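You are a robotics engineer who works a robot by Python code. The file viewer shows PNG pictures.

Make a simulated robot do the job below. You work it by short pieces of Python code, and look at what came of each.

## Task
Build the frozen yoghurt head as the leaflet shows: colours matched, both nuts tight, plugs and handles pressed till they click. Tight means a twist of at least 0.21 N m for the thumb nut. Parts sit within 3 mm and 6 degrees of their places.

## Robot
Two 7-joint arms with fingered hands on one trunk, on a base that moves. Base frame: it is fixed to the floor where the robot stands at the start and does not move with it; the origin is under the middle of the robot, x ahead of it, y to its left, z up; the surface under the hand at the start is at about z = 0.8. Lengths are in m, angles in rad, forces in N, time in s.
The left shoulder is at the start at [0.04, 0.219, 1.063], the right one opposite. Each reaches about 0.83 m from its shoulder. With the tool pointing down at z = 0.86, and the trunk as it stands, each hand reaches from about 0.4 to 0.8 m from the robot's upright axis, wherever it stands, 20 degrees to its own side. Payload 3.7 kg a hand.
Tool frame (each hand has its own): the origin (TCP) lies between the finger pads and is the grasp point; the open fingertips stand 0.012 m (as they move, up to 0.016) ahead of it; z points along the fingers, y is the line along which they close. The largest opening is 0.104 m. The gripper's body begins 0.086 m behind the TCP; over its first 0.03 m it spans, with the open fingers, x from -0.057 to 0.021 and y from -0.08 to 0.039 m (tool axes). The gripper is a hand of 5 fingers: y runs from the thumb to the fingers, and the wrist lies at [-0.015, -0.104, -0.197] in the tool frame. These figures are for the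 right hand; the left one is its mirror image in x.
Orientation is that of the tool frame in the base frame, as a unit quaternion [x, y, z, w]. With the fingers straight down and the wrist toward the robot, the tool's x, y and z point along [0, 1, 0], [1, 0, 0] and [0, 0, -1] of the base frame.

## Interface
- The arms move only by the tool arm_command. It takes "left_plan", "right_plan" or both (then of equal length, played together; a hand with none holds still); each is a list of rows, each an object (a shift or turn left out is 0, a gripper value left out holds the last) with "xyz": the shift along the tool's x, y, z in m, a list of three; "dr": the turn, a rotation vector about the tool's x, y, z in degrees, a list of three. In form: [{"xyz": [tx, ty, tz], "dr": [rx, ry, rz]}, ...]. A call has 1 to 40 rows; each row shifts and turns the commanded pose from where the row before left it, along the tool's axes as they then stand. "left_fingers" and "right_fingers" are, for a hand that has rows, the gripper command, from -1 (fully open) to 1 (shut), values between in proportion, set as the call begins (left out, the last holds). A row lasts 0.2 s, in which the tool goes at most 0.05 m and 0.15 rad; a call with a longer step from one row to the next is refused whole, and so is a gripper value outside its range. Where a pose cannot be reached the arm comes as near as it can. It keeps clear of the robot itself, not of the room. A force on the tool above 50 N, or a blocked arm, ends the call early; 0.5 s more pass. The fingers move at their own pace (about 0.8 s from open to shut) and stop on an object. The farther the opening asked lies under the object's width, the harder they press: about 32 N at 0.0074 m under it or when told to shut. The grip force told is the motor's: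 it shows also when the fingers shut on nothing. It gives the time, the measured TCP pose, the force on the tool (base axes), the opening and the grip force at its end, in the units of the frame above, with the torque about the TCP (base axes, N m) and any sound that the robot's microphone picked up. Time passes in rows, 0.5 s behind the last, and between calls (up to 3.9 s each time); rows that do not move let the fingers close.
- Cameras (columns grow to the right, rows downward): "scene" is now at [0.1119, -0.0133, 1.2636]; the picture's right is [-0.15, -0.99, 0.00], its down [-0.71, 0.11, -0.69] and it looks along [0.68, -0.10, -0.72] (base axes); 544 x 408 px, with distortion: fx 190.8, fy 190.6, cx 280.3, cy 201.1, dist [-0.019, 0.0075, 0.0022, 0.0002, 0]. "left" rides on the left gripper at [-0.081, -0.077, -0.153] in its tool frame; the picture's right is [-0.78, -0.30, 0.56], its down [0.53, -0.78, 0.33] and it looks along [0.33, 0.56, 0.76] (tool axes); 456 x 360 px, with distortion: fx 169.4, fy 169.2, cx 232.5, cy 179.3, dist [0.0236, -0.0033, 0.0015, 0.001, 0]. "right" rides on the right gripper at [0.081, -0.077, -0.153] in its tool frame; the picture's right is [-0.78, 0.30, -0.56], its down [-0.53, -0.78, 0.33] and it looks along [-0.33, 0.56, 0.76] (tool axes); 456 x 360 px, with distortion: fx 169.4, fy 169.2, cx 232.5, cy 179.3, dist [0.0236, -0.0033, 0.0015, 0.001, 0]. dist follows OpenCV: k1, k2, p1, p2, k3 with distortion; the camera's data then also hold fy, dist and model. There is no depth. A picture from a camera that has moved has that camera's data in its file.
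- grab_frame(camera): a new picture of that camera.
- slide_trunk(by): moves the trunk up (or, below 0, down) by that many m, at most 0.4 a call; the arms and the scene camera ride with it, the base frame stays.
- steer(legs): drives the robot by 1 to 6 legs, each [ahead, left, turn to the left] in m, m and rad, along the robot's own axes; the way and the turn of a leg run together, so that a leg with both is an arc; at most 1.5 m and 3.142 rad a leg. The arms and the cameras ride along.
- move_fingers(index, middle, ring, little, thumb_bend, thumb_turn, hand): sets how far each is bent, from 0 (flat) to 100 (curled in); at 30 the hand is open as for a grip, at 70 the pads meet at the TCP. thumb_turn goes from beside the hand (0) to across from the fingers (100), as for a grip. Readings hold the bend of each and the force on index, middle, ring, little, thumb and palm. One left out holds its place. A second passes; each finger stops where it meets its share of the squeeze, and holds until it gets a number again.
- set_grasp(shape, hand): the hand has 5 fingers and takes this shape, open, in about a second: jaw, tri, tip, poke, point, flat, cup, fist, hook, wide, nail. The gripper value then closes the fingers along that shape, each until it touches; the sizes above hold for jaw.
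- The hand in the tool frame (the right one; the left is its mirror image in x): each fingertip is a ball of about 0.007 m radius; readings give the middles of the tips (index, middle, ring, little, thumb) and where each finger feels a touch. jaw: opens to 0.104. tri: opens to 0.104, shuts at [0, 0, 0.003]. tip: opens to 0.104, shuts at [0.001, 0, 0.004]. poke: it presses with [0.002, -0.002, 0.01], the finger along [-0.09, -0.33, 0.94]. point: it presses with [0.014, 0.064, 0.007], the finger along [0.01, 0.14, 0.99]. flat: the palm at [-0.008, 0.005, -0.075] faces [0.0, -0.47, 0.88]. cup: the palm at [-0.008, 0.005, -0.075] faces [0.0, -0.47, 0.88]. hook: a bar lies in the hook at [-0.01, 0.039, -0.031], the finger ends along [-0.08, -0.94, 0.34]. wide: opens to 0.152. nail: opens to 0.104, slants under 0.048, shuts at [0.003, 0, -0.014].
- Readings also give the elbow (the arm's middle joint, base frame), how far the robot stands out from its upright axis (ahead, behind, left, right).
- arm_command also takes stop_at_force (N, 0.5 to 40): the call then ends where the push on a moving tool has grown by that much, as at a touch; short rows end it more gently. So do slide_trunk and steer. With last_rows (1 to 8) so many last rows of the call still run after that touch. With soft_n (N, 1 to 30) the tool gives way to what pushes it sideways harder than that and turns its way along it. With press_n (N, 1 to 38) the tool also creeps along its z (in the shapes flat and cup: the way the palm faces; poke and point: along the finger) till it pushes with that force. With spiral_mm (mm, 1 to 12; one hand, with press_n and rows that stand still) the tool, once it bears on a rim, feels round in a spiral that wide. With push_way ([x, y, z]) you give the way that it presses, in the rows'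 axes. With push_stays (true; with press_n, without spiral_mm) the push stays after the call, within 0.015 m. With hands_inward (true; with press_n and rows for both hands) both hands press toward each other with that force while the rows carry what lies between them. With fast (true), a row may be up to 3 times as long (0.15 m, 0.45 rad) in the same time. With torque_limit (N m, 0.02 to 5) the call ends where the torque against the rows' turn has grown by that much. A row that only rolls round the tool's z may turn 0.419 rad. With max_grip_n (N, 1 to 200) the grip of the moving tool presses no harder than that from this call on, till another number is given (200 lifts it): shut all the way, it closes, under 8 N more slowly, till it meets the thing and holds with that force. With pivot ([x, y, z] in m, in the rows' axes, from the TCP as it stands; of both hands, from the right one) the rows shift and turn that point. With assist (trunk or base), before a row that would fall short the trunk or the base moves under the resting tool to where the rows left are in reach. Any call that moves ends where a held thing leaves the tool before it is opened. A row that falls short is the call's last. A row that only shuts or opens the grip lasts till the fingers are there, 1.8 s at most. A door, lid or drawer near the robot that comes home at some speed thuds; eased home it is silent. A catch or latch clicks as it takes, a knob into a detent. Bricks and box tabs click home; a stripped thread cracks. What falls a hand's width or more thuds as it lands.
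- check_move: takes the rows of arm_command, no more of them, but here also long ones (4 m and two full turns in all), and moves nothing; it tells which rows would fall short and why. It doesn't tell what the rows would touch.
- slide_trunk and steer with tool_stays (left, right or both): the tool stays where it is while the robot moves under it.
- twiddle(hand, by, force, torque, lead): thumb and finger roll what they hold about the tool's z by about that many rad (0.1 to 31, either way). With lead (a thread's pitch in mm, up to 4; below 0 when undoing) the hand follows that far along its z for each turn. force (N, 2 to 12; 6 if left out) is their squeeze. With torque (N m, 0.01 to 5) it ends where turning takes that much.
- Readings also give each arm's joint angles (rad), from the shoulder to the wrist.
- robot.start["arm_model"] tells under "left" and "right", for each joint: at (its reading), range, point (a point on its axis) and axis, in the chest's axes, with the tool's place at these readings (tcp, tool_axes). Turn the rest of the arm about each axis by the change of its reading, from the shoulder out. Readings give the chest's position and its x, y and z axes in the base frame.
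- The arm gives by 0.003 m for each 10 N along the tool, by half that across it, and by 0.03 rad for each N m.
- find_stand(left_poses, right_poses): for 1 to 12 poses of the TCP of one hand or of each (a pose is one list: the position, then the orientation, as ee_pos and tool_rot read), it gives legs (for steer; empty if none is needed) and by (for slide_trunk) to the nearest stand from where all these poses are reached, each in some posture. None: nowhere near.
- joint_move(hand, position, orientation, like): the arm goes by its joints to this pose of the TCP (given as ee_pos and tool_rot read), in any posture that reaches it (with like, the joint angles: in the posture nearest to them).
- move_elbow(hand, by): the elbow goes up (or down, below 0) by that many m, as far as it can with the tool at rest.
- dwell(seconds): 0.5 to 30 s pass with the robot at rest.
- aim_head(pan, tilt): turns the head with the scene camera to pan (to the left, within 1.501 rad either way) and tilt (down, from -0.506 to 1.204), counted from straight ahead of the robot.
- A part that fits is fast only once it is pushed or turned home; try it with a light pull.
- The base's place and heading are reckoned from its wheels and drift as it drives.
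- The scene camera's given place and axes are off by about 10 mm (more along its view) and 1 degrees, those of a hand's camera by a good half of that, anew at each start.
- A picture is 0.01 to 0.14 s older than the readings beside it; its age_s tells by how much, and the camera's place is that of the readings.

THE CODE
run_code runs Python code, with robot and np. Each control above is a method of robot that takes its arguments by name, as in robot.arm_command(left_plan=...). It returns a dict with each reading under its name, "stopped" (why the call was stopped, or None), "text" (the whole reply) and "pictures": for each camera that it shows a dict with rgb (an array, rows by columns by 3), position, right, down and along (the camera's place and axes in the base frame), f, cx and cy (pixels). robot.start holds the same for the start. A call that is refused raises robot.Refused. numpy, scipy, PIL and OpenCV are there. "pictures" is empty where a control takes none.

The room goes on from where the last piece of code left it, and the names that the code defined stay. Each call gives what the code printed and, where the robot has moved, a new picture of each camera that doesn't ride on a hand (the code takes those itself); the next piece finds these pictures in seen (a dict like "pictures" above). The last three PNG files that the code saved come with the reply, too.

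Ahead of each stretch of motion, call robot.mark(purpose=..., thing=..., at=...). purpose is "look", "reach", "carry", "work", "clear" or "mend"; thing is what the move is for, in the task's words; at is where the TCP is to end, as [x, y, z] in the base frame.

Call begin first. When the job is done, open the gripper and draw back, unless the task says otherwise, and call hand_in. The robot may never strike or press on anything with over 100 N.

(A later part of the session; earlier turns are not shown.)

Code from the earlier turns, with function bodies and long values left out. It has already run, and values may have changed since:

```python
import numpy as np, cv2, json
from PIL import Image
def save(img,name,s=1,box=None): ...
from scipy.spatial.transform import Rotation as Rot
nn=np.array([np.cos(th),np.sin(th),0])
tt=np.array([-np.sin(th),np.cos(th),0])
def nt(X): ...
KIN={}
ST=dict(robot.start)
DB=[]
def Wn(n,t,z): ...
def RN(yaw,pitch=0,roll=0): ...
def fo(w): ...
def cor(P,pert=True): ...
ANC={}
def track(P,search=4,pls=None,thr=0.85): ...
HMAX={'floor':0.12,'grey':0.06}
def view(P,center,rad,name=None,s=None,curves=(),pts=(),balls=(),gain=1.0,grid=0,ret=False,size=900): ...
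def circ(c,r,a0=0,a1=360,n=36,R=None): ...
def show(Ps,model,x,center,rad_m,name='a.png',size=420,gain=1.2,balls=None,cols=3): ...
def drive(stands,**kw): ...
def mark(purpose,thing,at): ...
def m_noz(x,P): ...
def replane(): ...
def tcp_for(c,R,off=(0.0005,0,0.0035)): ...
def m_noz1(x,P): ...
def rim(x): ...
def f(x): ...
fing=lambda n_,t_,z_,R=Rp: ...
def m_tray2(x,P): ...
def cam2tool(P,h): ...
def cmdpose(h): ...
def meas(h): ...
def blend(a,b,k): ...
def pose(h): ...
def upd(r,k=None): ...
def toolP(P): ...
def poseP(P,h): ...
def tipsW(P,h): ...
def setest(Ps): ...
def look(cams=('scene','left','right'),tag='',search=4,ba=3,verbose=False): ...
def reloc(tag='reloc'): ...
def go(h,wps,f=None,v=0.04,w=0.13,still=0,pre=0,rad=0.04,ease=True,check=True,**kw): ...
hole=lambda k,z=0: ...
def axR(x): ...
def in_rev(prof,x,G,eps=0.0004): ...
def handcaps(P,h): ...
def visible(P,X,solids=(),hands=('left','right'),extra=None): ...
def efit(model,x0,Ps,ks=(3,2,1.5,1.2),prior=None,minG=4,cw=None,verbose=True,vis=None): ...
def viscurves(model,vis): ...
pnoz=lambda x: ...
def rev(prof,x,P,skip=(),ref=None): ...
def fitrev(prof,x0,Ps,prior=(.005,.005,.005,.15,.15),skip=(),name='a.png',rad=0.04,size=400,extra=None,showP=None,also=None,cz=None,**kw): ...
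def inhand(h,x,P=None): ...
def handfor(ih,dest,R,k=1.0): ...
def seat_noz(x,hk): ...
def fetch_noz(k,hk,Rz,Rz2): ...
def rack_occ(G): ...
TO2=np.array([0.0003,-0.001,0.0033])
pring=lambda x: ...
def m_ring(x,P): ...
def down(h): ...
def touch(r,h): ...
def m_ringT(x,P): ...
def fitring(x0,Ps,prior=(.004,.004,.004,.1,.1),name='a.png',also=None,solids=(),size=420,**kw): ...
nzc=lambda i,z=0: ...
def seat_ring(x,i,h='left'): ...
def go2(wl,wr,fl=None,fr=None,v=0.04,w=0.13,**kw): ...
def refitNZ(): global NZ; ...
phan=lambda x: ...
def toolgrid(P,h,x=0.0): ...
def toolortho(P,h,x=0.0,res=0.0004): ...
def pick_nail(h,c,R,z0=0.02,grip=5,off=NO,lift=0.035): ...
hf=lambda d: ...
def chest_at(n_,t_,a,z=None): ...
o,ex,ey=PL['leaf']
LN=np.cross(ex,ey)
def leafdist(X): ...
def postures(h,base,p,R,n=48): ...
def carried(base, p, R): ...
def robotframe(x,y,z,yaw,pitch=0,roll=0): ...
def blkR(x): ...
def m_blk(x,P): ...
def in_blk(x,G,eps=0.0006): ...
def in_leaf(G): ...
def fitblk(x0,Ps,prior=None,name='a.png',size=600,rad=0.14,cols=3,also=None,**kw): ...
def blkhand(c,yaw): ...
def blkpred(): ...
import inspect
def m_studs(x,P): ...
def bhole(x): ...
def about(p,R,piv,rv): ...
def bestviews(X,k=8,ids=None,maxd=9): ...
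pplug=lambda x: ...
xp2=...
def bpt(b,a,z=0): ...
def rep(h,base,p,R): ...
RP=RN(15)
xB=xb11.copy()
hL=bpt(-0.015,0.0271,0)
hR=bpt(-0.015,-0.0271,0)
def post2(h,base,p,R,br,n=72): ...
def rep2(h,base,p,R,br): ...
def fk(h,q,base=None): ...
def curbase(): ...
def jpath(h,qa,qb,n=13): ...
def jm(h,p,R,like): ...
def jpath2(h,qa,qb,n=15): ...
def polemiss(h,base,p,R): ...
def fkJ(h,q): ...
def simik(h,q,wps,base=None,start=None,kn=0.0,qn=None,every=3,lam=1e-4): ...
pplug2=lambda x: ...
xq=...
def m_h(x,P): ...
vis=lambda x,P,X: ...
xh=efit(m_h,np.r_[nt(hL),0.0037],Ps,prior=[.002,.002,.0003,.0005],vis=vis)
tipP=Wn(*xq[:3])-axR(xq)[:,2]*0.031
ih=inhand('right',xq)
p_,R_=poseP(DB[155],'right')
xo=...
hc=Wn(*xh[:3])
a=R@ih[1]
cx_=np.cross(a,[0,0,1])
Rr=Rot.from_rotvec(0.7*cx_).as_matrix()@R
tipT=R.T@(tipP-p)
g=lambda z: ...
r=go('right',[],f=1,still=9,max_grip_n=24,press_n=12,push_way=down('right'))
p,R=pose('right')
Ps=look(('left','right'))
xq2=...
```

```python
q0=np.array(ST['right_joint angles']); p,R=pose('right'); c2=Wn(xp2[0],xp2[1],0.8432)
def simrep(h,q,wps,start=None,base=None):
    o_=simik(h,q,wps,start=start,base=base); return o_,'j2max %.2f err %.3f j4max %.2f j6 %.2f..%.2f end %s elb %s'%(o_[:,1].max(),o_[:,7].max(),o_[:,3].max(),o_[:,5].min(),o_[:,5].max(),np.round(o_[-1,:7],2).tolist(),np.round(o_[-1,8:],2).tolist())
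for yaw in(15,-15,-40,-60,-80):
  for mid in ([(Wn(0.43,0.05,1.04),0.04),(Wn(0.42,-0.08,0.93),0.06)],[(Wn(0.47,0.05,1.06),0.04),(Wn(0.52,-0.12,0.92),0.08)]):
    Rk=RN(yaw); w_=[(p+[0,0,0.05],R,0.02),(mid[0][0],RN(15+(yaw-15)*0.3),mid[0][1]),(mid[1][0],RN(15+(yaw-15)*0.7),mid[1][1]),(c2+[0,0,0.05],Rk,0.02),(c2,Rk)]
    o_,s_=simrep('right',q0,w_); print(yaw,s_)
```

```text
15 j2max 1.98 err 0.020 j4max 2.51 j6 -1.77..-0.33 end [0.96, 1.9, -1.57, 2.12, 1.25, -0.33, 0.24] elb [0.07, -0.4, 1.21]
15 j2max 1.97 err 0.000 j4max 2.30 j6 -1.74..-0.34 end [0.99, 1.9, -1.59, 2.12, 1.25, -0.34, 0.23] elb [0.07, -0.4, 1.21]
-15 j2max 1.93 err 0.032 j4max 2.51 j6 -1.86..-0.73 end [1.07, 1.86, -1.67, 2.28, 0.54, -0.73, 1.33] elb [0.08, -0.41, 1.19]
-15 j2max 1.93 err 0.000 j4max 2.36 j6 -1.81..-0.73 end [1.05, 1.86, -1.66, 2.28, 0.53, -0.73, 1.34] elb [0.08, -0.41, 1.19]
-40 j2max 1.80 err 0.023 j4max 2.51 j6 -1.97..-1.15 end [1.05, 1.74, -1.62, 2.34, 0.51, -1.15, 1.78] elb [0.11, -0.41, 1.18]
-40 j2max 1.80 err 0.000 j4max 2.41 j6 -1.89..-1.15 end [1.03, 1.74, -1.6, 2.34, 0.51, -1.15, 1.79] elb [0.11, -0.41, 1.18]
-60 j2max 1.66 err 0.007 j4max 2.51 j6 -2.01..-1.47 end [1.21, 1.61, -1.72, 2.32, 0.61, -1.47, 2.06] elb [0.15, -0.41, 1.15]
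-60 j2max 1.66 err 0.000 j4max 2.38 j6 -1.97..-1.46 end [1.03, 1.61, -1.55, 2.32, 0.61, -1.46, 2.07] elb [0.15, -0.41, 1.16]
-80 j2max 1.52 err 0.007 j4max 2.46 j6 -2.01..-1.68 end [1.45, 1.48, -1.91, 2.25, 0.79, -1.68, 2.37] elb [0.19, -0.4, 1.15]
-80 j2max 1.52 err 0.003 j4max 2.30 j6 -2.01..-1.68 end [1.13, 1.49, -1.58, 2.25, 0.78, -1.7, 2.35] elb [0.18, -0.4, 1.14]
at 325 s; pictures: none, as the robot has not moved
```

```python
def simfrom(h,base,p0,R0,q0,n=12):
    # posture after the base has moved under the resting tool
    b0=np.array(curbase()); q=np.array(q0,float); rg=KIN[h]['rg']
    for s in np.linspace(0,1,n+1)[1:]:
        c,Rb=chest_at(*(b0+(np.array(base)-b0)*s))
        for it in range(5):
            p,R,J,E=fkJ(h,q); e=np.r_[Rb.T@(p0-c)-p,Rot.from_matrix(Rb.T@R0@R.T).as_rotvec()]
            q=np.clip(q+J.T@np.linalg.solve(J@J.T+1e-4*np.eye(6),e),rg[:,0],rg[:,1])
    return q,np.linalg.norm(e[:3])
pup=p+[0,0,0.07]
qu=simik('right',q0,[(pup,R)])[-1,:7]
pl,Rl=pose('left'); ql=np.array(ST['left_joint angles']); print(ql)
for base in [(0.054,0.1235,-10),(0.054,0.1235,-18),(0.02,0.10,-10),(0.04,0.06,-10),(0.02,0.04,-5),(0.0,0.1235,-15)]:
    qb,e=simfrom('right',base,pup,R,qu); qbl,el=simfrom('left',base,pl,Rl,ql)
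    print(base,'left',np.round(qbl,2),round(el,3))
    for yaw in(15,-10):
        Rk=RN(yaw); w_=[(Wn(0.45,0.0,1.05),RN(15+(yaw-15)*0.4),0.08),(c2+[0,0,0.07],Rk,0.03),(c2,Rk)]
        o_,s_=simrep('right',qb,w_,start=(pup,R),base=base); print('    ',yaw,s_)
        w2_=[(c2+[0,0,0.07],Rk,0.03),(Wn(0.45,0.0,1.06),RP,0.08),(hR+[0,0,0.07],RP,0.02),(hR+[0,0,0.012],RP)]
        o2,s_=simrep('right',o_[-1,:7],w2_,start=(c2,Rk),base=base); print('       back',s_)
```

```text
[ 1.258  1.508 -1.251  2.194  1.787 -0.705 -0.293]
(0.054, 0.1235, -10) left [ 1.25  1.97 -1.36  2.31  1.98 -0.57 -0.48] 0.0
     15 j2max 1.54 err 0.000 j4max 2.29 j6 -1.63..-0.60 end [0.98, 1.49, -1.37, 1.99, 1.27, -0.6, 0.16] elb [0.04, -0.42, 1.14]
       back j2max 1.54 err 0.000 j4max 2.29 j6 -1.61..-0.60 end [1.46, 0.18, -1.41, 1.9, 0.9, -1.53, 1.23] elb [0.36, -0.19, 1.13]
     -10 j2max 1.51 err 0.000 j4max 2.35 j6 -1.69..-0.82 end [1.01, 1.46, -1.41, 2.13, 0.74, -0.82, 0.99] elb [0.05, -0.42, 1.13]
       back j2max 1.51 err 0.000 j4max 2.33 j6 -1.60..-0.82 end [1.47, 0.18, -1.42, 1.9, 0.91, -1.52, 1.23] elb [0.36, -0.19, 1.13]
(0.054, 0.1235, -18) left [ 1.32  2.22 -1.47  2.35  2.1  -0.58 -0.63] 0.0
     15 j2max 1.29 err 0.000 j4max 2.18 j6 -1.57..-0.73 end [1.01, 1.26, -1.3, 1.89, 1.27, -0.73, 0.09] elb [0.03, -0.41, 1.1]
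       back j2max 1.29 err 0.000 j4max 2.17 j6 -1.54..-0.73 end [1.48, 0.03, -1.43, 1.78, 0.92, -1.46, 1.15] elb [0.33, -0.19, 1.13]
     -10 j2max 1.27 err 0.000 j4max 2.23 j6 -1.63..-0.90 end [1.04, 1.24, -1.37, 2.03, 0.8, -0.9, 0.87] elb [0.03, -0.41, 1.1]
       back j2max 1.27 err 0.000 j4max 2.22 j6 -1.53..-0.90 end [1.49, 0.03, -1.44, 1.78, 0.93, -1.45, 1.16] elb [0.33, -0.19, 1.14]
(0.02, 0.1, -10) left [ 1.25  1.89 -1.34  2.15  2.06 -0.63 -0.59] 0.0
     15 j2max 1.40 err 0.000 j4max 2.19 j6 -1.58..-0.68 end [1.02, 1.36, -1.35, 1.95, 1.19, -0.68, 0.26] elb [0.04, -0.44, 1.12]
       back j2max 1.40 err 0.000 j4max 2.18 j6 -1.56..-0.68 end [1.47, 0.09, -1.42, 1.71, 0.91, -1.46, 1.16] elb [0.33, -0.19, 1.13]
     -10 j2max 1.36 err 0.000 j4max 2.24 j6 -1.65..-0.92 end [1.04, 1.33, -1.4, 2.07, 0.74, -0.92, 1.02] elb [0.05, -0.44, 1.11]
       back j2max 1.36 err 0.000 j4max 2.23 j6 -1.55..-0.92 end [1.48, 0.09, -1.43, 1.71, 0.91, -1.45, 1.17] elb [0.33, -0.19, 1.14]
(0.04, 0.06, -10) left [ 1.3   1.99 -1.41  2.1   2.24 -0.7  -0.82] 0.0
     15 j2max 1.40 err 0.000 j4max 2.29 j6 -1.63..-0.72 end [1.0, 1.37, -1.37, 2.1, 1.0, -0.72, 0.48] elb [0.06, -0.48, 1.12]
       back j2max 1.41 err 0.000 j4max 2.29 j6 -1.62..-0.72 end [1.49, -0.02, -1.44, 1.69, 0.89, -1.5, 1.24] elb [0.36, -0.19, 1.14]
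     -10 j2max 1.34 err 0.000 j4max 2.34 j6 -1.71..-1.02 end [1.04, 1.3, -1.43, 2.21, 0.63, -1.02, 1.16] elb [0.08, -0.47, 1.11]
       back j2max 1.34 err 0.000 j4max 2.34 j6 -1.61..-1.02 end [1.5, -0.02, -1.45, 1.69, 0.9, -1.49, 1.25] elb [0.36, -0.19, 1.14]
(0.02, 0.04, -5) left [ 1.25  1.79 -1.32  1.95  2.22 -0.75 -0.82] 0.0
     15 j2max 1.45 err 0.000 j4max 2.30 j6 -1.63..-0.72 end [1.01, 1.41, -1.4, 2.14, 0.92, -0.72, 0.61] elb [0.07, -0.5, 1.13]
       back j2max 1.46 err 0.000 j4max 2.30 j6 -1.63..-0.72 end [1.49, 0.01, -1.44, 1.63, 0.89, -1.5, 1.24] elb [0.36, -0.19, 1.14]
     -10 j2max 1.37 err 0.000 j4max 2.35 j6 -1.73..-1.05 end [1.04, 1.34, -1.45, 2.23, 0.6, -1.05, 1.26] elb [0.09, -0.49, 1.12]
       back j2max 1.38 err 0.000 j4max 2.35 j6 -1.62..-1.05 end [1.5, 0.01, -1.44, 1.63, 0.89, -1.49, 1.25] elb [0.36, -0.19, 1.14]
(0.0, 0.1235, -15) left [ 1.25  1.95 -1.36  2.19  2.01 -0.59 -0.5 ] 0.0
     15 j2max 1.21 err 0.000 j4max 2.02 j6 -1.49..-0.75 end [1.05, 1.18, -1.3, 1.76, 1.3, -0.75, 0.07] elb [0.02, -0.41, 1.1]
       back j2max 1.21 err 0.000 j4max 2.01 j6 -1.48..-0.75 end [1.48, 0.04, -1.42, 1.6, 0.93, -1.38, 1.03] elb [0.29, -0.17, 1.13]
     -10 j2max 1.19 err 0.000 j4max 2.07 j6 -1.56..-0.91 end [1.08, 1.17, -1.37, 1.89, 0.84, -0.91, 0.84] elb [0.03, -0.41, 1.1]
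       back j2max 1.20 err 0.000 j4max 2.06 j6 -1.47..-0.91 end [1.49, 0.05, -1.43, 1.6, 0.94, -1.37, 1.04] elb [0.29, -0.17, 1.14]
at 325 s; pictures: none, as the robot has not moved
```

```python
for base in [(-0.05,0.07,0),(-0.04,0.08,-3),(-0.03,0.1,-5),(-0.06,0.12,-3),(-0.03,0.04,2)]:
    qb,e=simfrom('right',base,pup,R,qu); qbl,el=simfrom('left',base,pl,Rl,ql)
    print(base,'left',np.round(qbl,2),round(el,3))
    for yaw in(0,):
        Rk=RN(yaw); w_=[(Wn(0.45,0.0,1.05),RN(15+(yaw-15)*0.4),0.08),(c2+[0,0,0.07],Rk,0.03),(c2,Rk)]
        o_,s_=simrep('right',qb,w_,start=(pup,R),base=base); print('    ',yaw,s_)
        w2_=[(c2+[0,0,0.07],Rk,0.03),(Wn(0.45,0.0,1.06),RP,0.08),(hR+[0,0,0.07],RP,0.02),(hR+[0,0,0.012],RP)]
        o2,s_=simrep('right',o_[-1,:7],w2_,start=(c2,Rk),base=base); print('       back',s_)
```

```text
(-0.05, 0.07, 0) left [ 1.26  1.38 -1.23  1.74  1.99 -0.82 -0.61] 0.0
     0 j2max 1.43 err 0.000 j4max 2.12 j6 -1.58..-0.81 end [1.06, 1.39, -1.41, 1.98, 0.84, -0.81, 0.88] elb [0.06, -0.46, 1.12]
       back j2max 1.43 err 0.000 j4max 2.12 j6 -1.53..-0.81 end [1.48, 0.16, -1.41, 1.52, 0.91, -1.41, 1.09] elb [0.3, -0.18, 1.14]
(-0.04, 0.08, -3) left [ 1.25  1.5  -1.24  1.84  2.   -0.77 -0.58] 0.0
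     0 j2max 1.38 err 0.000 j4max 2.11 j6 -1.57..-0.81 end [1.06, 1.35, -1.4, 1.96, 0.87, -0.81, 0.82] elb [0.05, -0.45, 1.12]
       back j2max 1.39 err 0.000 j4max 2.11 j6 -1.52..-0.81 end [1.48, 0.13, -1.41, 1.53, 0.91, -1.4, 1.08] elb [0.3, -0.18, 1.14]
(-0.03, 0.1, -5) left [ 1.24  1.57 -1.26  1.94  1.95 -0.72 -0.5 ] 0.0
     0 j2max 1.38 err 0.000 j4max 2.11 j6 -1.56..-0.78 end [1.05, 1.35, -1.39, 1.93, 0.92, -0.78, 0.74] elb [0.04, -0.43, 1.12]
       back j2max 1.39 err 0.000 j4max 2.10 j6 -1.51..-0.78 end [1.48, 0.16, -1.41, 1.59, 0.92, -1.4, 1.07] elb [0.3, -0.18, 1.13]
(-0.06, 0.12, -3) left [ 1.27  1.39 -1.24  1.85  1.84 -0.76 -0.41] 0.0
     0 j2max 1.38 err 0.000 j4max 2.00 j6 -1.51..-0.74 end [1.07, 1.34, -1.38, 1.81, 1.02, -0.74, 0.63] elb [0.03, -0.41, 1.12]
       back j2max 1.38 err 0.000 j4max 1.99 j6 -1.47..-0.74 end [1.47, 0.23, -1.39, 1.54, 0.93, -1.36, 0.99] elb [0.28, -0.17, 1.13]
(-0.03, 0.04, 2) left [ 1.25  1.41 -1.22  1.71  2.07 -0.86 -0.72] 0.0
     0 j2max 1.48 err 0.000 j4max 2.25 j6 -1.64..-0.86 end [1.05, 1.44, -1.45, 2.12, 0.72, -0.86, 1.04] elb [0.08, -0.49, 1.13]
       back j2max 1.48 err 0.000 j4max 2.24 j6 -1.59..-0.86 end [1.49, 0.13, -1.42, 1.55, 0.89, -1.46, 1.17] elb [0.33, -0.19, 1.14]
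at 325 s; pictures: none, as the robot has not moved
```

```python
p,R=pose('right')
mark('clear','green plug',p+[0,0,0.07])
r=go('right',[(p+[0,0,0.06],R,0.03),(Wn(0.50,0.10,1.06),R)],f=fo(0.03),pre=2)
RP=RN(5)
mark('reach','green plug',tcp_for(c2,RP,TO2))
r=drive([(-0.06,0.12,-3)]); Ps=reloc()
r=go('right',[(Wn(0.41,-0.15,1.0),RP,0.08),(tcp_for(c2+[0,0,0.07],RP,TO2),RP,0.03),(tcp_for(c2+[0,0,0.025],RP,TO2),RP)])
Ps=look()
x_=fitrev(pplug,xp2,[Ps[0],Ps[2]],prior=[.005,.005,.0005,1e-4,1e-4,1e-5,1e-5,1e-5],name=None)
T=tipsW(Ps[2],'right'); print('mid',nt((T[0]+T[4])/2),nt(T[0]),nt(T[4]))
show([Ps[0],Ps[2]],lambda x,P:rev(pplug(x),x,P,(),pplug(x)),x_,c2,0.04,'a.png',size=600,balls='right'); save(Ps[1]['rgb'],'b.png',2)
```

```text
t=328.6 stopped: None | 
  right nt [0.4991 0.1004 1.0549] F [0.5, -0.6, 0.1] M [0.0, -0.01, 0.02] w 0.0319 gf 0.2 ff [0.0, 0.0, 0.1, 0.1, 0.0, 0.1]
   err mm [-0.9  0.4 -5.1] deg [ 0.1 -0.1  0.1] q [ 1.57  0.56 -1.23  2.15  1.06 -1.73  1.28]
legs [[-0.114 -0.001 -0.144]]
t=330.4 stopped: None | 
  left nt [0.3636 0.3385 0.992 ] F [1.0, 0.5, 0.1] M [-0.02, 0.02, -0.02] w 0.044 gf 0.1 ff [0.0, 0.1, 0.0, 0.1, 0.0, 0.0]
  right nt [0.3781 0.0338 1.0553] F [0.6, -0.3, 0.1] M [-0.05, 0.0, -0.01] w 0.0319 gf 0.0 ff [0.1, 0.1, 0.1, 0.1, 0.0, 0.0]
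base nt [-0.0535  0.1188  0.    ] -2.8415707688545577
BA pts 240 obs 12753 median px 0.11 >1.5px 4
  scene [-3.3 -2.1 13.3] [ 0.22 -1.22  0.41] sd [0.3 0.4 0.4] [0.03 0.03 0.03]
  left [-0.7 -2.5 16.2] [-0.59  0.55 -0.14] sd [0.3 0.2 0.3] [0.03 0.02 0.02]
  right [ -0.9  -3.9 -13.5] [0.12 0.09 0.66] sd [0.2 0.2 0.3] [0.02 0.02 0.02]
  stop 5 [ 0.0176 -0.0029 -0.0547] sd [0.0002 0.0004 0.0005]
  stop 6 [ 0.018  -0.0029 -0.0568] sd [0.0005 0.001  0.0014]
imgs [163, 164, 165] [61, 39, 109] [21, 3, 4] drift [ 0.0004 -0.     -0.002 ] base nt [-0.0529  0.119   0.    ] -2.9586911489707304
t=333.7 stopped: None | 
  right nt [ 0.4027 -0.2964  0.8703] F [-0.2, -0.2, 0.2] M [-0.01, -0.02, 0.01] w 0.0319 gf 0.0 ff [0.0, 0.0, 0.0, 0.0, 0.0, 0.1]
   err mm [ 1.   0.1 -2.4] deg [0.  0.  0.1] q [ 1.04  1.39 -1.26  1.85  1.15 -0.78  0.45]
imgs [('scene', 166, 115), ('left', 167, 39), ('right', 168, 0)] [('l', [0.3654, 0.3377, 0.9923]), ('r', [0.4029, -0.2963, 0.8692])]
fit [ 0.4    -0.2951  0.847  -0.     -0.      0.0087  0.0117  0.    ] sd [0.3 0.3 0.5 0.1 0.1 0.  0.  0. ] res [(166, 0.24, 65), (168, 0.14, 50)]
mid [ 0.4027 -0.2967  0.8648] [ 0.4253 -0.295   0.8646] [ 0.3801 -0.2985  0.865 ]
at 334 s; pictures: scene, a.png, b.png
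```

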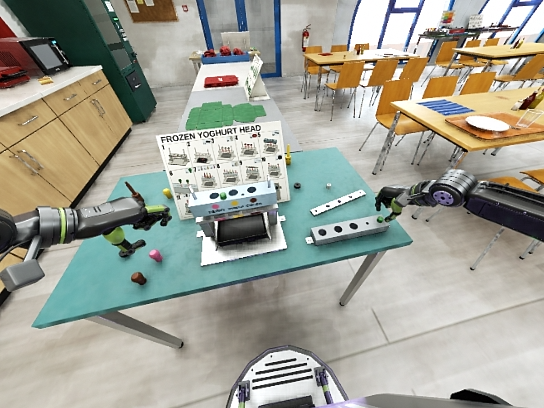

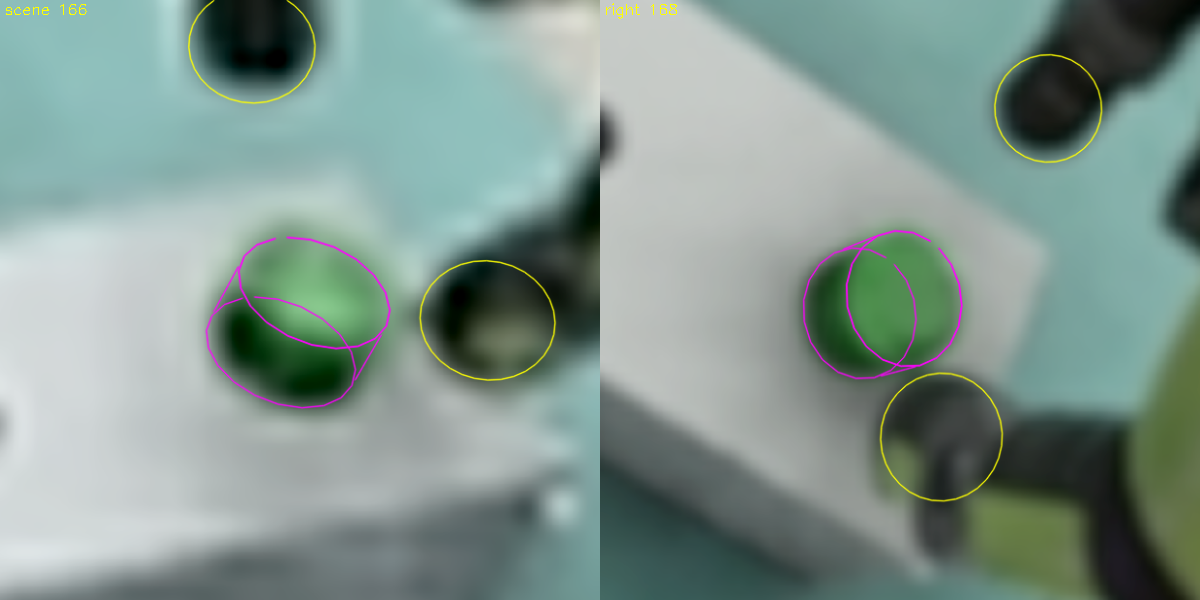

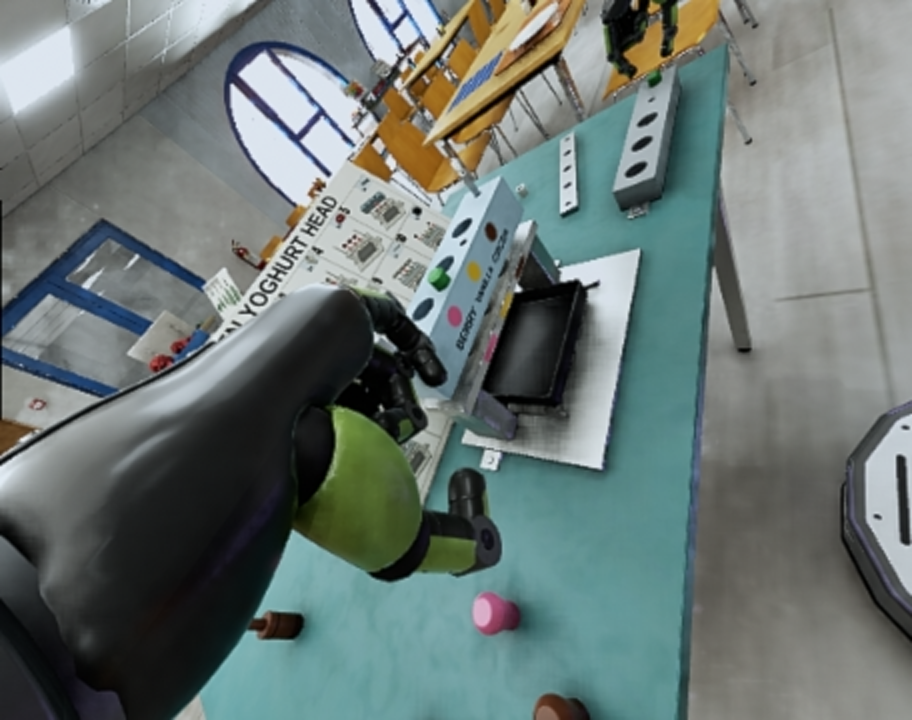

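```python
c2=Wn(x_[0],x_[1],0.8432)
r=go('right',[(tcp_for(c2+[0,0,0.012],RP,TO2),RP,0.003),(tcp_for(c2,RP,TO2),RP)],v=0.01)
r=go('right',[],f=1,still=5,max_grip_n=14); print(touch(r,'right'))
assert 0.011<r['right_grip_width']<0.016
mark('carry','green plug',tcp_for(hR+[0,0,0.009],RP,TO2))
r=go('right',[(tcp_for(c2+[0,0,0.07],RP,TO2),RP,0.035),(Wn(0.44,-0.03,1.065),RP,0.08),(tcp_for(hR+[0,0,0.085],RP,TO2),RP,0.03),(tcp_for(hR+[0,0,0.037],RP,TO2),RP)])
Ps=look()
p,R=pose('right'); c=p+R@TO2
PL=[0.004,0.0295,0.0015,0.0317]
xq=fitrev(pplug2,np.r_[nt(c)+[0,0,0.0062],0,0,PL],Ps,prior=[.003,.003,.003,.15,.15,.0003,.0005,.0005,.0005],name='a.png',rad=0.03,size=640,also=lambda P:[circ(hR,0.0037)])
vis=lambda x,P,X:visible(P,X,[(pplug2(xq),xq)])
xh=efit(m_h,np.r_[nt(hR),0.0038],Ps,prior=[.002,.002,.0003,.0003],vis=vis); print(xh[:3]-nt(hR))
tipP=Wn(*xq[:3])-axR(xq)[:,2]*0.031; print('stem tip',nt(tipP),'hole',xh); ih=inhand('right',xq); print(ih)
```

```text
t=334.8 stopped: None | 
  right nt [ 0.401  -0.2951  0.8467] F [0.1, -0.2, 1.2] M [-0.04, 0.01, -0.01] w 0.0319 gf 0.0 ff [0.1, 0.1, 0.0, 0.0, 0.1, 0.0]
   err mm [-0.1  0.4  0.5] deg [0.  0.  0.1] q [ 1.    1.37 -1.28  1.83  1.1  -0.73  0.48]
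t=336.9 stopped: None | 
  right nt [ 0.401  -0.2952  0.8464] F [-1.8, -0.4, 0.3] M [0.01, 0.03, 0.0] w 0.0141 gf 14.3 ff [11.6, 0.1, 0.0, 0.0, 12.8, 0.1]
['right_touch: [[0.0003, 0.009, 0.0035], -, -, -, [-0.0014, -0.0078, 0.0031]]']
t=341.4 stopped: None | 
  right nt [0.4889 0.1368 1.0098] F [0.4, -0.4, 0.2] M [0.02, -0.01, 0.0] w 0.0136 gf 13.8 ff [12.0, 0.0, 0.0, 0.0, 11.4, 0.1]
   err mm [ 2.2 -2.2  2.6] deg [0.  0.  0.1] q [ 1.51  0.19 -1.35  1.55  0.9  -1.53  1.16]
imgs [('scene', 169, 54), ('left', 170, 34), ('right', 171, 101)] [('l', [0.3655, 0.3384, 0.9922]), ('r', [0.4892, 0.1377, 1.0089])]
fit [0.4903 0.1358 1.0121 0.0513 0.0445 0.0039 0.0295 0.0018 0.0318] sd [ 0.4  0.4  0.4 17.8 21.   0.2  0.4  0.4  0.4] res [(169, 0.14, 16), (170, 0.14, 59), (171, 0.18, 42)]
fit [0.4861 0.1388 0.9668 0.0038] sd [0.3 0.2 0.2 0.1] res [(169, 0.11, 24), (170, 0.15, 24), (171, 0.07, 24)]
[ 0.0003 -0.0005 -0.    ]
stem tip [0.4889 0.1374 0.9812] hole [0.4861 0.1388 0.9668 0.0038]
(array([-0.0019,  0.0009, -0.0033]), array([-0.0563,  0.0389, -0.9977]))
at 341 s; pictures: scene, a.png
```

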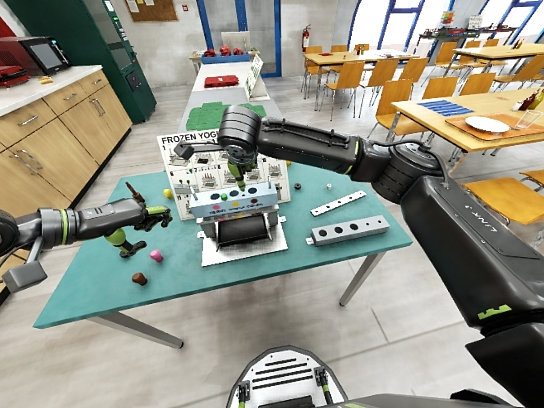

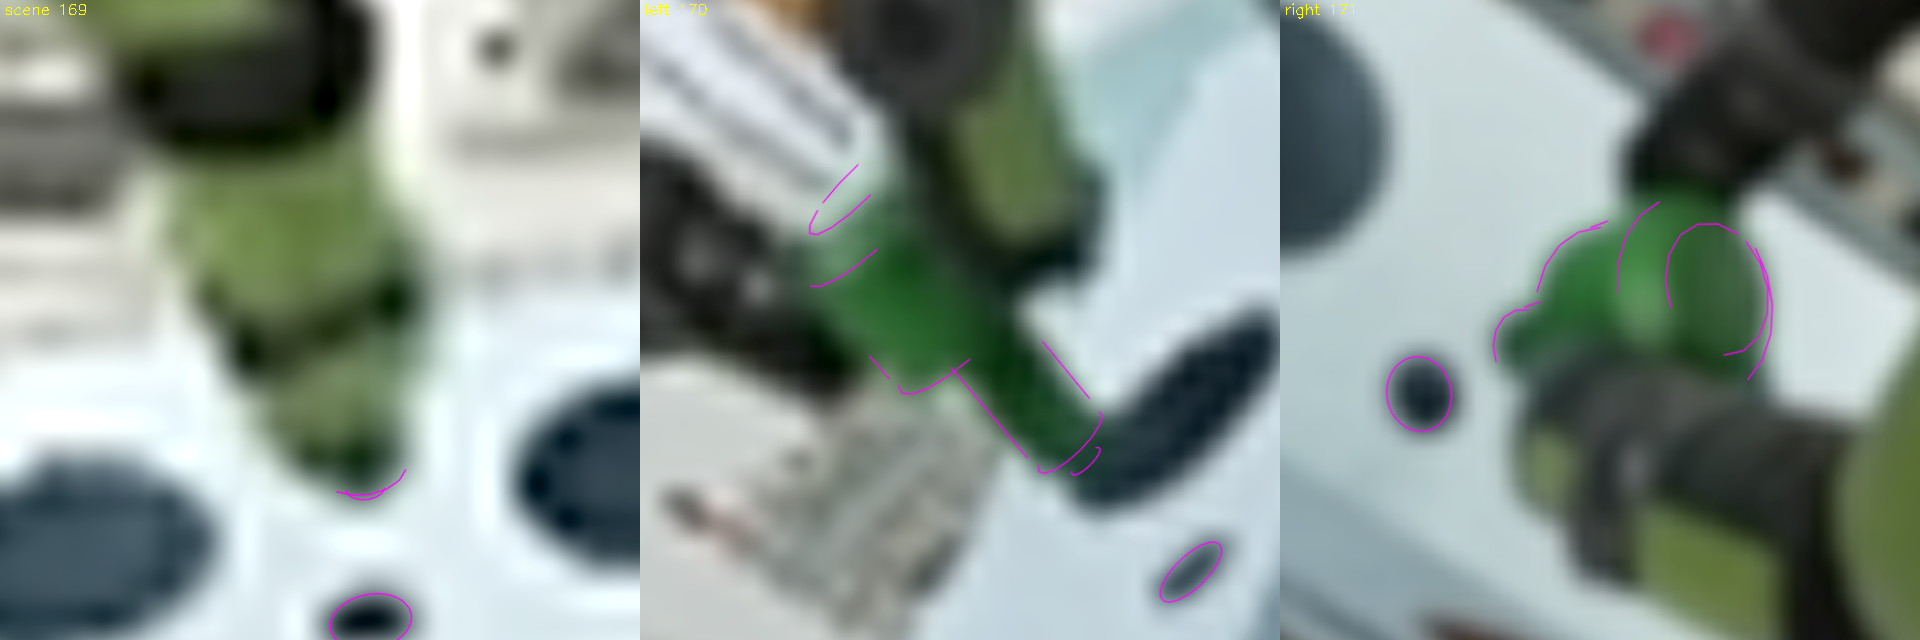

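```python
hc=Wn(*xh[:3]); p,R=pose('right')
a=R@ih[1]; cx_=np.cross(a,[0,0,1]); Rr=Rot.from_rotvec(0.6*cx_).as_matrix()@R; tipT=R.T@(tipP-p)
g=lambda z:(hc+[0,0,z]-Rr@tipT,Rr)
r=go('right',[g(0.006)+(0.001,),g(-0.018)],v=0.003,w=0.03,stop_at_force=3,ease=False)
p,R=pose('right'); dep=nt(p+R@tipT)-xh[:3]; print('tip depth',dep,r.get('heard'))
if dep[2]<-0.004:
    mark('work','green plug',p-[0,0,0.009])
    r=go('right',[],f=1,still=9,max_grip_n=24,press_n=12,push_way=down('right')); print(r.get('heard'),r.get('right_mean force'),touch(r,'right'))
p,R=pose('right')
Ps=look(('left','right'))
xq2=fitrev(pplug2,np.r_[nt(p+R@ih[0]),0,0,xq[5:]],Ps,prior=[.003,.003,.003,.15,.15,1e-5,1e-5,1e-5,1e-5],extra=lambda G:in_blk(xB,G),name='a.png',rad=0.03,size=640,also=lambda P:[circ(hR,0.0037)]); print('head gap',xq2[2]-0.0153-xh[2])
```

```text
t=343.8 stopped: stopped in row 10 (right hand): the force on the tool changed by as much as was asked; the commanded pose now lies on the row's line, as far along as the tool got | 
  right nt [0.4839 0.142  0.9881] F [1.2, -1.0, -2.4] M [-0.03, -0.01, 0.0] w 0.0139 gf 14.1 ff [12.0, 0.0, 0.0, 0.0, 11.1, 0.0]
   err mm [-1.8  2.1 11.7] deg [ 0.2 -0.1 -0.1] q [ 1.48  0.18 -1.38  1.58  0.84 -1.53  1.2 ]
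tip depth [-0.0018  0.0022 -0.0063] None
t=345.9 stopped: None | heard: snap
  right nt [0.4828 0.1432 0.9787] F [-2.2, 0.7, 11.9] M [-0.01, 0.11, -0.05] w 0.0122 gf 24.4 ff [21.4, 0.0, 0.0, 0.1, 25.1, 0.0]
snap [0.13, -0.08, 6.91] ['right_touch: [[0.0004, 0.0086, 0.0036], -, -, -, [-0.0006, -0.0094, 0.0049]]']
Traceback (most recent call last):
  File "code136", line 10, in <module>
    Ps=look(('left','right'))
  File "code48", line 29, in look
    Ps=[snap(c,tag) for c in cams]; n_=[track(P,search) for P in Ps]; BA(ba,verbose); prune(); setest(Ps); print('imgs',[(P['cam'],P['id'],k) for P,k in zip(Ps,n_)],[(P['cam'][0],np.round(nt(EST[P['cam']][0]),4).tolist()) for P in Ps if P['cam']!='scene']); return Ps
                                        ~~~~~^^^^^^^^^^
TypeError: list indices must be integers or slices, not str
at 346 s; pictures: scene
```

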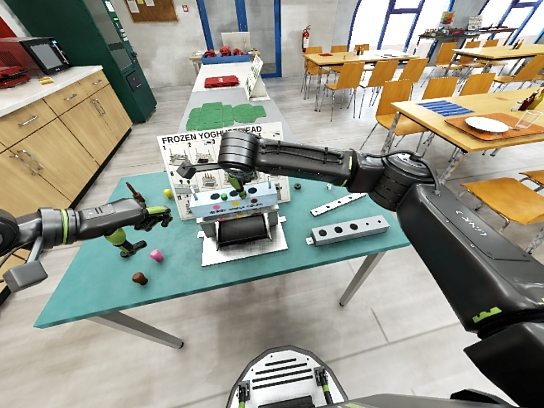

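```python
import dis,types,io
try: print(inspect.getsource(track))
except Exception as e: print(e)
def names(co):
    s=set(i.argval for i in dis.get_instructions(co) if i.opname in('LOAD_GLOBAL','LOAD_NAME'))
    for k in co.co_consts:
        if isinstance(k,types.CodeType): s|=names(k)
    return s
use={}
for k,v in list(globals().items()):
    if isinstance(v,types.FunctionType) and v.__globals__ is globals():
        for n_ in names(v.__code__):
            if n_ in globals() and not isinstance(globals()[n_],(types.FunctionType,types.ModuleType,type)): use.setdefault(n_,[]).append(k)
for n_,u in sorted(use.items()): print(n_,type(globals()[n_]).__name__,u[:8])
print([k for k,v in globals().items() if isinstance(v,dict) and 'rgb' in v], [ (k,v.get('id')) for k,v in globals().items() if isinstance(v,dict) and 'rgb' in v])
```

```text
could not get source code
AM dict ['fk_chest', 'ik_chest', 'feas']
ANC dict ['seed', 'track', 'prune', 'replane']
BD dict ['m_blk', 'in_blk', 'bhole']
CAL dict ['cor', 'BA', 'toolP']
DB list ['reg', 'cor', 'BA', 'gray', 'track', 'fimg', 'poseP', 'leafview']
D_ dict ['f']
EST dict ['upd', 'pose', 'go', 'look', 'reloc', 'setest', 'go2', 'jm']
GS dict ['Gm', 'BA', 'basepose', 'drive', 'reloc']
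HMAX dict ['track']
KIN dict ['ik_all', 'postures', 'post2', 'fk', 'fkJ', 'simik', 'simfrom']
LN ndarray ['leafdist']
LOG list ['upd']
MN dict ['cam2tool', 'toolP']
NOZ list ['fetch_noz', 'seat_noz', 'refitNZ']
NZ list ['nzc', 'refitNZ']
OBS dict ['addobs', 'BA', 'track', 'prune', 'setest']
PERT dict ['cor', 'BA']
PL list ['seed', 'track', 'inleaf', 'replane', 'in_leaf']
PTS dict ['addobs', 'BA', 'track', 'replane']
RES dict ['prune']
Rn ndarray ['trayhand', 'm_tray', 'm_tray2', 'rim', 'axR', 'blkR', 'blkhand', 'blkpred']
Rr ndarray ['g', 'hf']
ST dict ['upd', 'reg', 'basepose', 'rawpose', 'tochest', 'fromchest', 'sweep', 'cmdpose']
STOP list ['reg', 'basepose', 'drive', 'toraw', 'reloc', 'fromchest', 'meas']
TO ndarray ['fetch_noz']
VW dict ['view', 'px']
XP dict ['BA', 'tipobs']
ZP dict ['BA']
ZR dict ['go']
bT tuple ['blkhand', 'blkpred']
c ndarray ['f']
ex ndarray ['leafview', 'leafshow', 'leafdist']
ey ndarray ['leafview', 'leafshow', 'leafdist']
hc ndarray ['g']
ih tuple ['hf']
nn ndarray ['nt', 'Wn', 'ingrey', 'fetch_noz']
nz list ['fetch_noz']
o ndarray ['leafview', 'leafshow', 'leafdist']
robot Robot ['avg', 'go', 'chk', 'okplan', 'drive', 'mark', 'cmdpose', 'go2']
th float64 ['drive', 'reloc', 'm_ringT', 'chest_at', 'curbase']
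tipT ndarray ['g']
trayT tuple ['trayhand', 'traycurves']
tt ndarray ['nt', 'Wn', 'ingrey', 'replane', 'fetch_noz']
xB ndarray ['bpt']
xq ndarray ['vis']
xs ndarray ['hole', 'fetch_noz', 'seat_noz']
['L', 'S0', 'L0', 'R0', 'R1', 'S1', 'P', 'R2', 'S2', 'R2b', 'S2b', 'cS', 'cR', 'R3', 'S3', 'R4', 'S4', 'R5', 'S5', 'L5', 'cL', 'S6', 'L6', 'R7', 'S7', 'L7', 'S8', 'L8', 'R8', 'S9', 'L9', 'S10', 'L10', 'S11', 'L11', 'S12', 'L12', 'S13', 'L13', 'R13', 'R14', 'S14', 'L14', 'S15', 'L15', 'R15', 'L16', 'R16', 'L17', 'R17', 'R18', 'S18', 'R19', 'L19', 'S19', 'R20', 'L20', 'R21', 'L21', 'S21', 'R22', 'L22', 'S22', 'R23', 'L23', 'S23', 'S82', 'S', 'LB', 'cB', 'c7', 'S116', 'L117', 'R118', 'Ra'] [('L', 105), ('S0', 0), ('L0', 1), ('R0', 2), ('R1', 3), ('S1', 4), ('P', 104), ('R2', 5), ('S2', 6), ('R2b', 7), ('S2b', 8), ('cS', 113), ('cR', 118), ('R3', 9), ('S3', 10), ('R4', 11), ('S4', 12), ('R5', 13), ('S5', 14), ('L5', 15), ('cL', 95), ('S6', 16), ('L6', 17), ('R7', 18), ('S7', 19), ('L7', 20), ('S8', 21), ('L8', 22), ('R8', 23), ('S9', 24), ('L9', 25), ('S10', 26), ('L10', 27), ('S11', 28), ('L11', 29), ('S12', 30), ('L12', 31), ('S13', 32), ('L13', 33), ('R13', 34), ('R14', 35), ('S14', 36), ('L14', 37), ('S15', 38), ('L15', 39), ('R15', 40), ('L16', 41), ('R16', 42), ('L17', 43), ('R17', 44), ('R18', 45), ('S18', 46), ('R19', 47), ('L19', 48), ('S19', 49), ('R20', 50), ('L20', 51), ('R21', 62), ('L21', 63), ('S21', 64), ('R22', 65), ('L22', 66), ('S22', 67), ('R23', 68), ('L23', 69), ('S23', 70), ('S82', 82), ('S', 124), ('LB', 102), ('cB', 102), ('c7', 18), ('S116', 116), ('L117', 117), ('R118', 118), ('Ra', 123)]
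at 346 s; pictures: none, as the robot has not moved
```

```python
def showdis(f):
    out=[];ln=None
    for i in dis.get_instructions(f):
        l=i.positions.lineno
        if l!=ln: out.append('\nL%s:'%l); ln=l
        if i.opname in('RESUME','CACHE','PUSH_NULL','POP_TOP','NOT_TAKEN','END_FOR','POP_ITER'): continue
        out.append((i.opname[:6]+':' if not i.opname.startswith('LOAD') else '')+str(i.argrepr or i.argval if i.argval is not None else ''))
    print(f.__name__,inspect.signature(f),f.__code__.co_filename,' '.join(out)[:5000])
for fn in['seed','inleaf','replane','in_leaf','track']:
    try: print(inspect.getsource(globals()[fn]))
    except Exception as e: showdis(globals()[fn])
print(list(ANC.items())[:2], HMAX, o,ex,ey,LN)
```

```text
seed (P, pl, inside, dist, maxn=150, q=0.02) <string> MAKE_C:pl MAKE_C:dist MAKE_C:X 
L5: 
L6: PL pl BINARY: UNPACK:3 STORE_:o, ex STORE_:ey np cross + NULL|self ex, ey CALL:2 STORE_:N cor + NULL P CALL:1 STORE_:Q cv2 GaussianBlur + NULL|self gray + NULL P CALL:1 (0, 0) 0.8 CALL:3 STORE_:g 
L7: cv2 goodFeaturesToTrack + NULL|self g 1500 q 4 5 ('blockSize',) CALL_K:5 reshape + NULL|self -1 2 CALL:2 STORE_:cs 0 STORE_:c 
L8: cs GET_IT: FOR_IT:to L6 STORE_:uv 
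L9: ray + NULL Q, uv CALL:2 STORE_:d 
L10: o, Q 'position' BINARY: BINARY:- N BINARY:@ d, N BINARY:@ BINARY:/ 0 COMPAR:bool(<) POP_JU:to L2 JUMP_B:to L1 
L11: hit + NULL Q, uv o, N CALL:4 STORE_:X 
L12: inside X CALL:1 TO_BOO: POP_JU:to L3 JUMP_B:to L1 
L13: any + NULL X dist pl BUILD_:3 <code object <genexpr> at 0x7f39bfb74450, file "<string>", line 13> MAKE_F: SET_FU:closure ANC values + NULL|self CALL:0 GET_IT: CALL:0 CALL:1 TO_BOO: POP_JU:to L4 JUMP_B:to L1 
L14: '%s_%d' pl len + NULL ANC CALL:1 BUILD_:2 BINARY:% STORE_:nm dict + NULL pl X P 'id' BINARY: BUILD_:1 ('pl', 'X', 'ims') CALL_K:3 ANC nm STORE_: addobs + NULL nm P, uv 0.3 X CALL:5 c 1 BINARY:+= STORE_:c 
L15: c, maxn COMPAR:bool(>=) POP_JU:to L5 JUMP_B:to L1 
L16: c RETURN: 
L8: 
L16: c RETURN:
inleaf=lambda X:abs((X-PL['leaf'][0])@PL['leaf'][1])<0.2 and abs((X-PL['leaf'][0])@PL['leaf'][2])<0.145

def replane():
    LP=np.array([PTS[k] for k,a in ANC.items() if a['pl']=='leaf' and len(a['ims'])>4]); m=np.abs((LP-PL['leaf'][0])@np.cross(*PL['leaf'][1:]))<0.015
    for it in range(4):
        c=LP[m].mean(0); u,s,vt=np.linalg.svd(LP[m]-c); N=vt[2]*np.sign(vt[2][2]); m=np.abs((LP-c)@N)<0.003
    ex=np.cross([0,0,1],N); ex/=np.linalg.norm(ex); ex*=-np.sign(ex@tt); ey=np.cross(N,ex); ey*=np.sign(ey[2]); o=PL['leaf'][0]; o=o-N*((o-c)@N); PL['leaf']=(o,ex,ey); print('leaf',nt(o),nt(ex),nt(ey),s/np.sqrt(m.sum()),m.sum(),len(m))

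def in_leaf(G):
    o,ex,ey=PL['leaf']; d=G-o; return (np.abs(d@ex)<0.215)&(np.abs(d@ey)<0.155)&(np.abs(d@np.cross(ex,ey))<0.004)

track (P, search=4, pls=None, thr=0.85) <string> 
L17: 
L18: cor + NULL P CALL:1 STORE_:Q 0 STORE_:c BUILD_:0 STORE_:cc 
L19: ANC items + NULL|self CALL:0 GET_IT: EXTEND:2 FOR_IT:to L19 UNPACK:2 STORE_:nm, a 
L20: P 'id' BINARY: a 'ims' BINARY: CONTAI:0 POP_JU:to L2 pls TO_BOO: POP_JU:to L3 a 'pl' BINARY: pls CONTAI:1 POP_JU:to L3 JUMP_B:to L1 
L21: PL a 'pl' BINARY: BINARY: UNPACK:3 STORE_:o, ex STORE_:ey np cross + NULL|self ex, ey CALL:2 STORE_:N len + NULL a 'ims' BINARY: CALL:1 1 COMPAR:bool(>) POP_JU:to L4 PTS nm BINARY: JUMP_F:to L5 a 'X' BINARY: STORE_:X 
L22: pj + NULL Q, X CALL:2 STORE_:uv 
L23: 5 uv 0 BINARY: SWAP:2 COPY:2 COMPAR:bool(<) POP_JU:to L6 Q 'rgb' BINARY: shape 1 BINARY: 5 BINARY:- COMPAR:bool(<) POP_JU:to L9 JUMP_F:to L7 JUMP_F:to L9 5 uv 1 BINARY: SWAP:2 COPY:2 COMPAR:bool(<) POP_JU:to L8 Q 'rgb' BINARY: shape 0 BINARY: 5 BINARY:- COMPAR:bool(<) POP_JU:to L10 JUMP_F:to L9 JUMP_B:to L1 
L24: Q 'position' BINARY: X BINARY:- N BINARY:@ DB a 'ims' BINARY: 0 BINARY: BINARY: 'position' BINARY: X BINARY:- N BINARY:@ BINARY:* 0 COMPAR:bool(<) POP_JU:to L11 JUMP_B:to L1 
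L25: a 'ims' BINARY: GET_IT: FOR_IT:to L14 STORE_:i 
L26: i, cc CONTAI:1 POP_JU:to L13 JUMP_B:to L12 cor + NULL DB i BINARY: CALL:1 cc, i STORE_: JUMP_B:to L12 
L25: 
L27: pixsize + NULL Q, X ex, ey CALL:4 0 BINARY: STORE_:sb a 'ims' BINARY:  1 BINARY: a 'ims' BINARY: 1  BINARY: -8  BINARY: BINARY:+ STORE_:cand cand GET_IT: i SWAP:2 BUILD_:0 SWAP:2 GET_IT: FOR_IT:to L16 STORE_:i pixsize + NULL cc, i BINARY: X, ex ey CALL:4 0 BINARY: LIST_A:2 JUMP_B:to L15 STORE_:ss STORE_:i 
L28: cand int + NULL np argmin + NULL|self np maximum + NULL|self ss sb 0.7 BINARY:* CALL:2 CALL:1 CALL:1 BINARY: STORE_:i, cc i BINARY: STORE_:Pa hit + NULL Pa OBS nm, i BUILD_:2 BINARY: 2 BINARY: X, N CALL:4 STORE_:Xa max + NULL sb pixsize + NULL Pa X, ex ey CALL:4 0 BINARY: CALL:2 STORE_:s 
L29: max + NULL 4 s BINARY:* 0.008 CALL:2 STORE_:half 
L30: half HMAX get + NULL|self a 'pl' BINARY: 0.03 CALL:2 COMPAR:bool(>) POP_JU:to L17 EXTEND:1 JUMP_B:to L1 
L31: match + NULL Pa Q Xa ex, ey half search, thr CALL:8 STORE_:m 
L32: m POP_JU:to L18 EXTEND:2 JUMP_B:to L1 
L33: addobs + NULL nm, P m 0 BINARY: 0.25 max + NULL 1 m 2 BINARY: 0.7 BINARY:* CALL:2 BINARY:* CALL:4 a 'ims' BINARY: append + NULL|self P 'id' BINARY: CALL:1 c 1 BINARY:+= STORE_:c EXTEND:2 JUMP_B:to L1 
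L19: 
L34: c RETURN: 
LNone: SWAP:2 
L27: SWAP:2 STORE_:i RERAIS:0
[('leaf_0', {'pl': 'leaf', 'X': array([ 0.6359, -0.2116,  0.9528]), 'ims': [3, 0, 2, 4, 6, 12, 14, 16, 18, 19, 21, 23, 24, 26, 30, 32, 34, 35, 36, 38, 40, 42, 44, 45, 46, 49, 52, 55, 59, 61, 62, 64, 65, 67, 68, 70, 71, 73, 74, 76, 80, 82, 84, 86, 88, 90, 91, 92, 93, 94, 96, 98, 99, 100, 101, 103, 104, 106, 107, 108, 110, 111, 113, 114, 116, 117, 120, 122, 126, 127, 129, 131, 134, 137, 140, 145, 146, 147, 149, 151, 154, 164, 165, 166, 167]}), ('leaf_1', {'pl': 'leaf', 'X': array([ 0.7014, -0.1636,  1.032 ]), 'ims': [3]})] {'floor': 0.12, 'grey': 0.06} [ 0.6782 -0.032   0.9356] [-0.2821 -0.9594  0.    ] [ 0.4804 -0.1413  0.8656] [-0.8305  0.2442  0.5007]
at 346 s; pictures: none, as the robot has not moved
```

```python
PLUG=list(PL); PL={}
for nm in set(a['pl'] for a in ANC.values()):
    X=np.array([a['X'] for a in ANC.values() if a['pl']==nm]); cc_=X.mean(0); u_,s_,vt_=np.linalg.svd(X-cc_); print(nm,len(X),nt(cc_),vt_[2],s_)
    if nm=='leaf': PL[nm]=(o.copy(),ex.copy(),ey.copy())
    else:
        assert abs(vt_[2][2])>0.99; PL[nm]=(cc_,nn.copy(),tt.copy())
replane()
import copy; SAFE={k:copy.deepcopy(globals()[k]) for k in['PL','o','ex','ey','LN','nn','tt','th','Rn','BD','xs','xB','TO2','NO','ZR','MN','HMAX']}
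Ps=look(('left','right')); p,R=pose('right')
xq2=fitrev(pplug2,np.r_[nt(p+R@ih[0]),0,0,xq[5:]],Ps,prior=[.003,.003,.003,.15,.15,1e-5,1e-5,1e-5,1e-5],extra=lambda G:in_blk(xB,G),name='a.png',rad=0.03,size=640,also=lambda P:[circ(hR,0.0037)]); print('head gap',xq2[2]-0.0153-xh[2])
```

```text
leaf 184 [0.6626 0.177  0.9432] [ 0.8153 -0.2563 -0.5193] [1.5717 1.134  0.    ]
grey 23 [1.2203 0.1296 0.8   ] [ 0. -0.  1.] [0.6911 0.4856 0.    ]
leaf [0.6545 0.1791 0.9359] [ 0.0302 -0.9995  0.    ] [0.5003 0.0151 0.8657] [0.1154 0.0783 0.0002] 159 164
imgs [('left', 174, 30), ('right', 175, 92)] [('l', [0.3655, 0.339, 0.9924]), ('r', [0.4843, 0.1423, 0.9776])]
fit [ 0.4853  0.1415  0.9815 -0.2216 -0.0921  0.0039  0.0295  0.0018  0.0318] sd [ 1.   0.8  1.  74.6 96.6  0.   0.   0.   0. ] res [(174, 0.29, 11), (175, 0.45, 17)]
head gap -0.0005673327671584794
at 346 s; pictures: a.png
```

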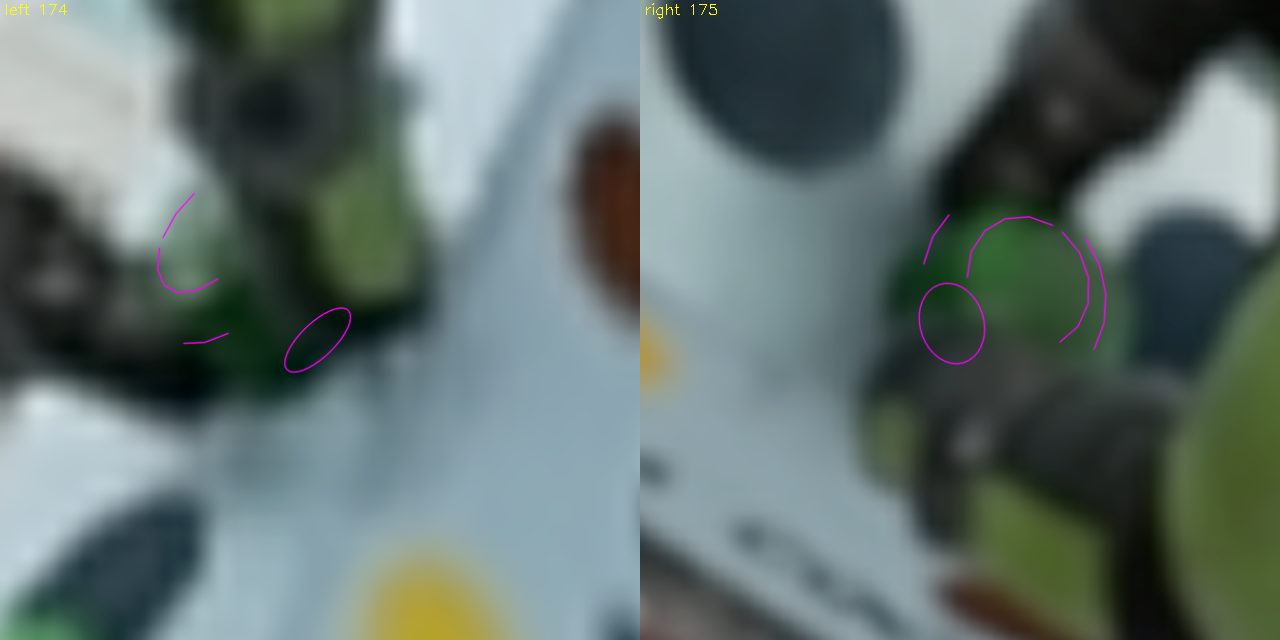

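```python
PP={'yellow':Wn(0.838,-0.076,0.855),'brown':Wn(0.712,0.5745,0.855),'pink':Wn(0.886,0.44,0.855)}
rowsI=[]
for k_,X in PP.items():
    bv=bestviews(X,40); sel=[]
    for s_,i,c_ in bv:
        if all(np.linalg.norm(cor(DB[i])['position']-cor(DB[j])['position'])>0.06 for _,j,_ in sel): sel.append((s_,i,c_))
    print(k_,sel[:6]); rowsI.append(np.hstack([cv2.resize(view(DB[i],X,int(75/s_)+1,size=480,ret=True,gain=1.3),(400,400)) for s_,i,c_ in (sel*2)[:5]]))
Image.fromarray(np.vstack(rowsI)).save('a.png')
```

```text
yellow [(1.22, 121, 'right'), (1.4, 5, 'right'), (1.72, 118, 'right'), (2.24, 68, 'right'), (2.54, 65, 'right'), (2.56, 150, 'right')]
brown [(1.22, 102, 'left'), (2.16, 162, 'right'), (2.27, 33, 'left'), (2.29, 107, 'left'), (2.29, 142, 'right'), (2.35, 127, 'right')]
pink [(0.89, 105, 'left'), (1.59, 85, 'left'), (1.72, 97, 'left'), (2.0, 102, 'left'), (2.17, 95, 'left'), (2.91, 111, 'left')]
at 346 s; pictures: a.png
```

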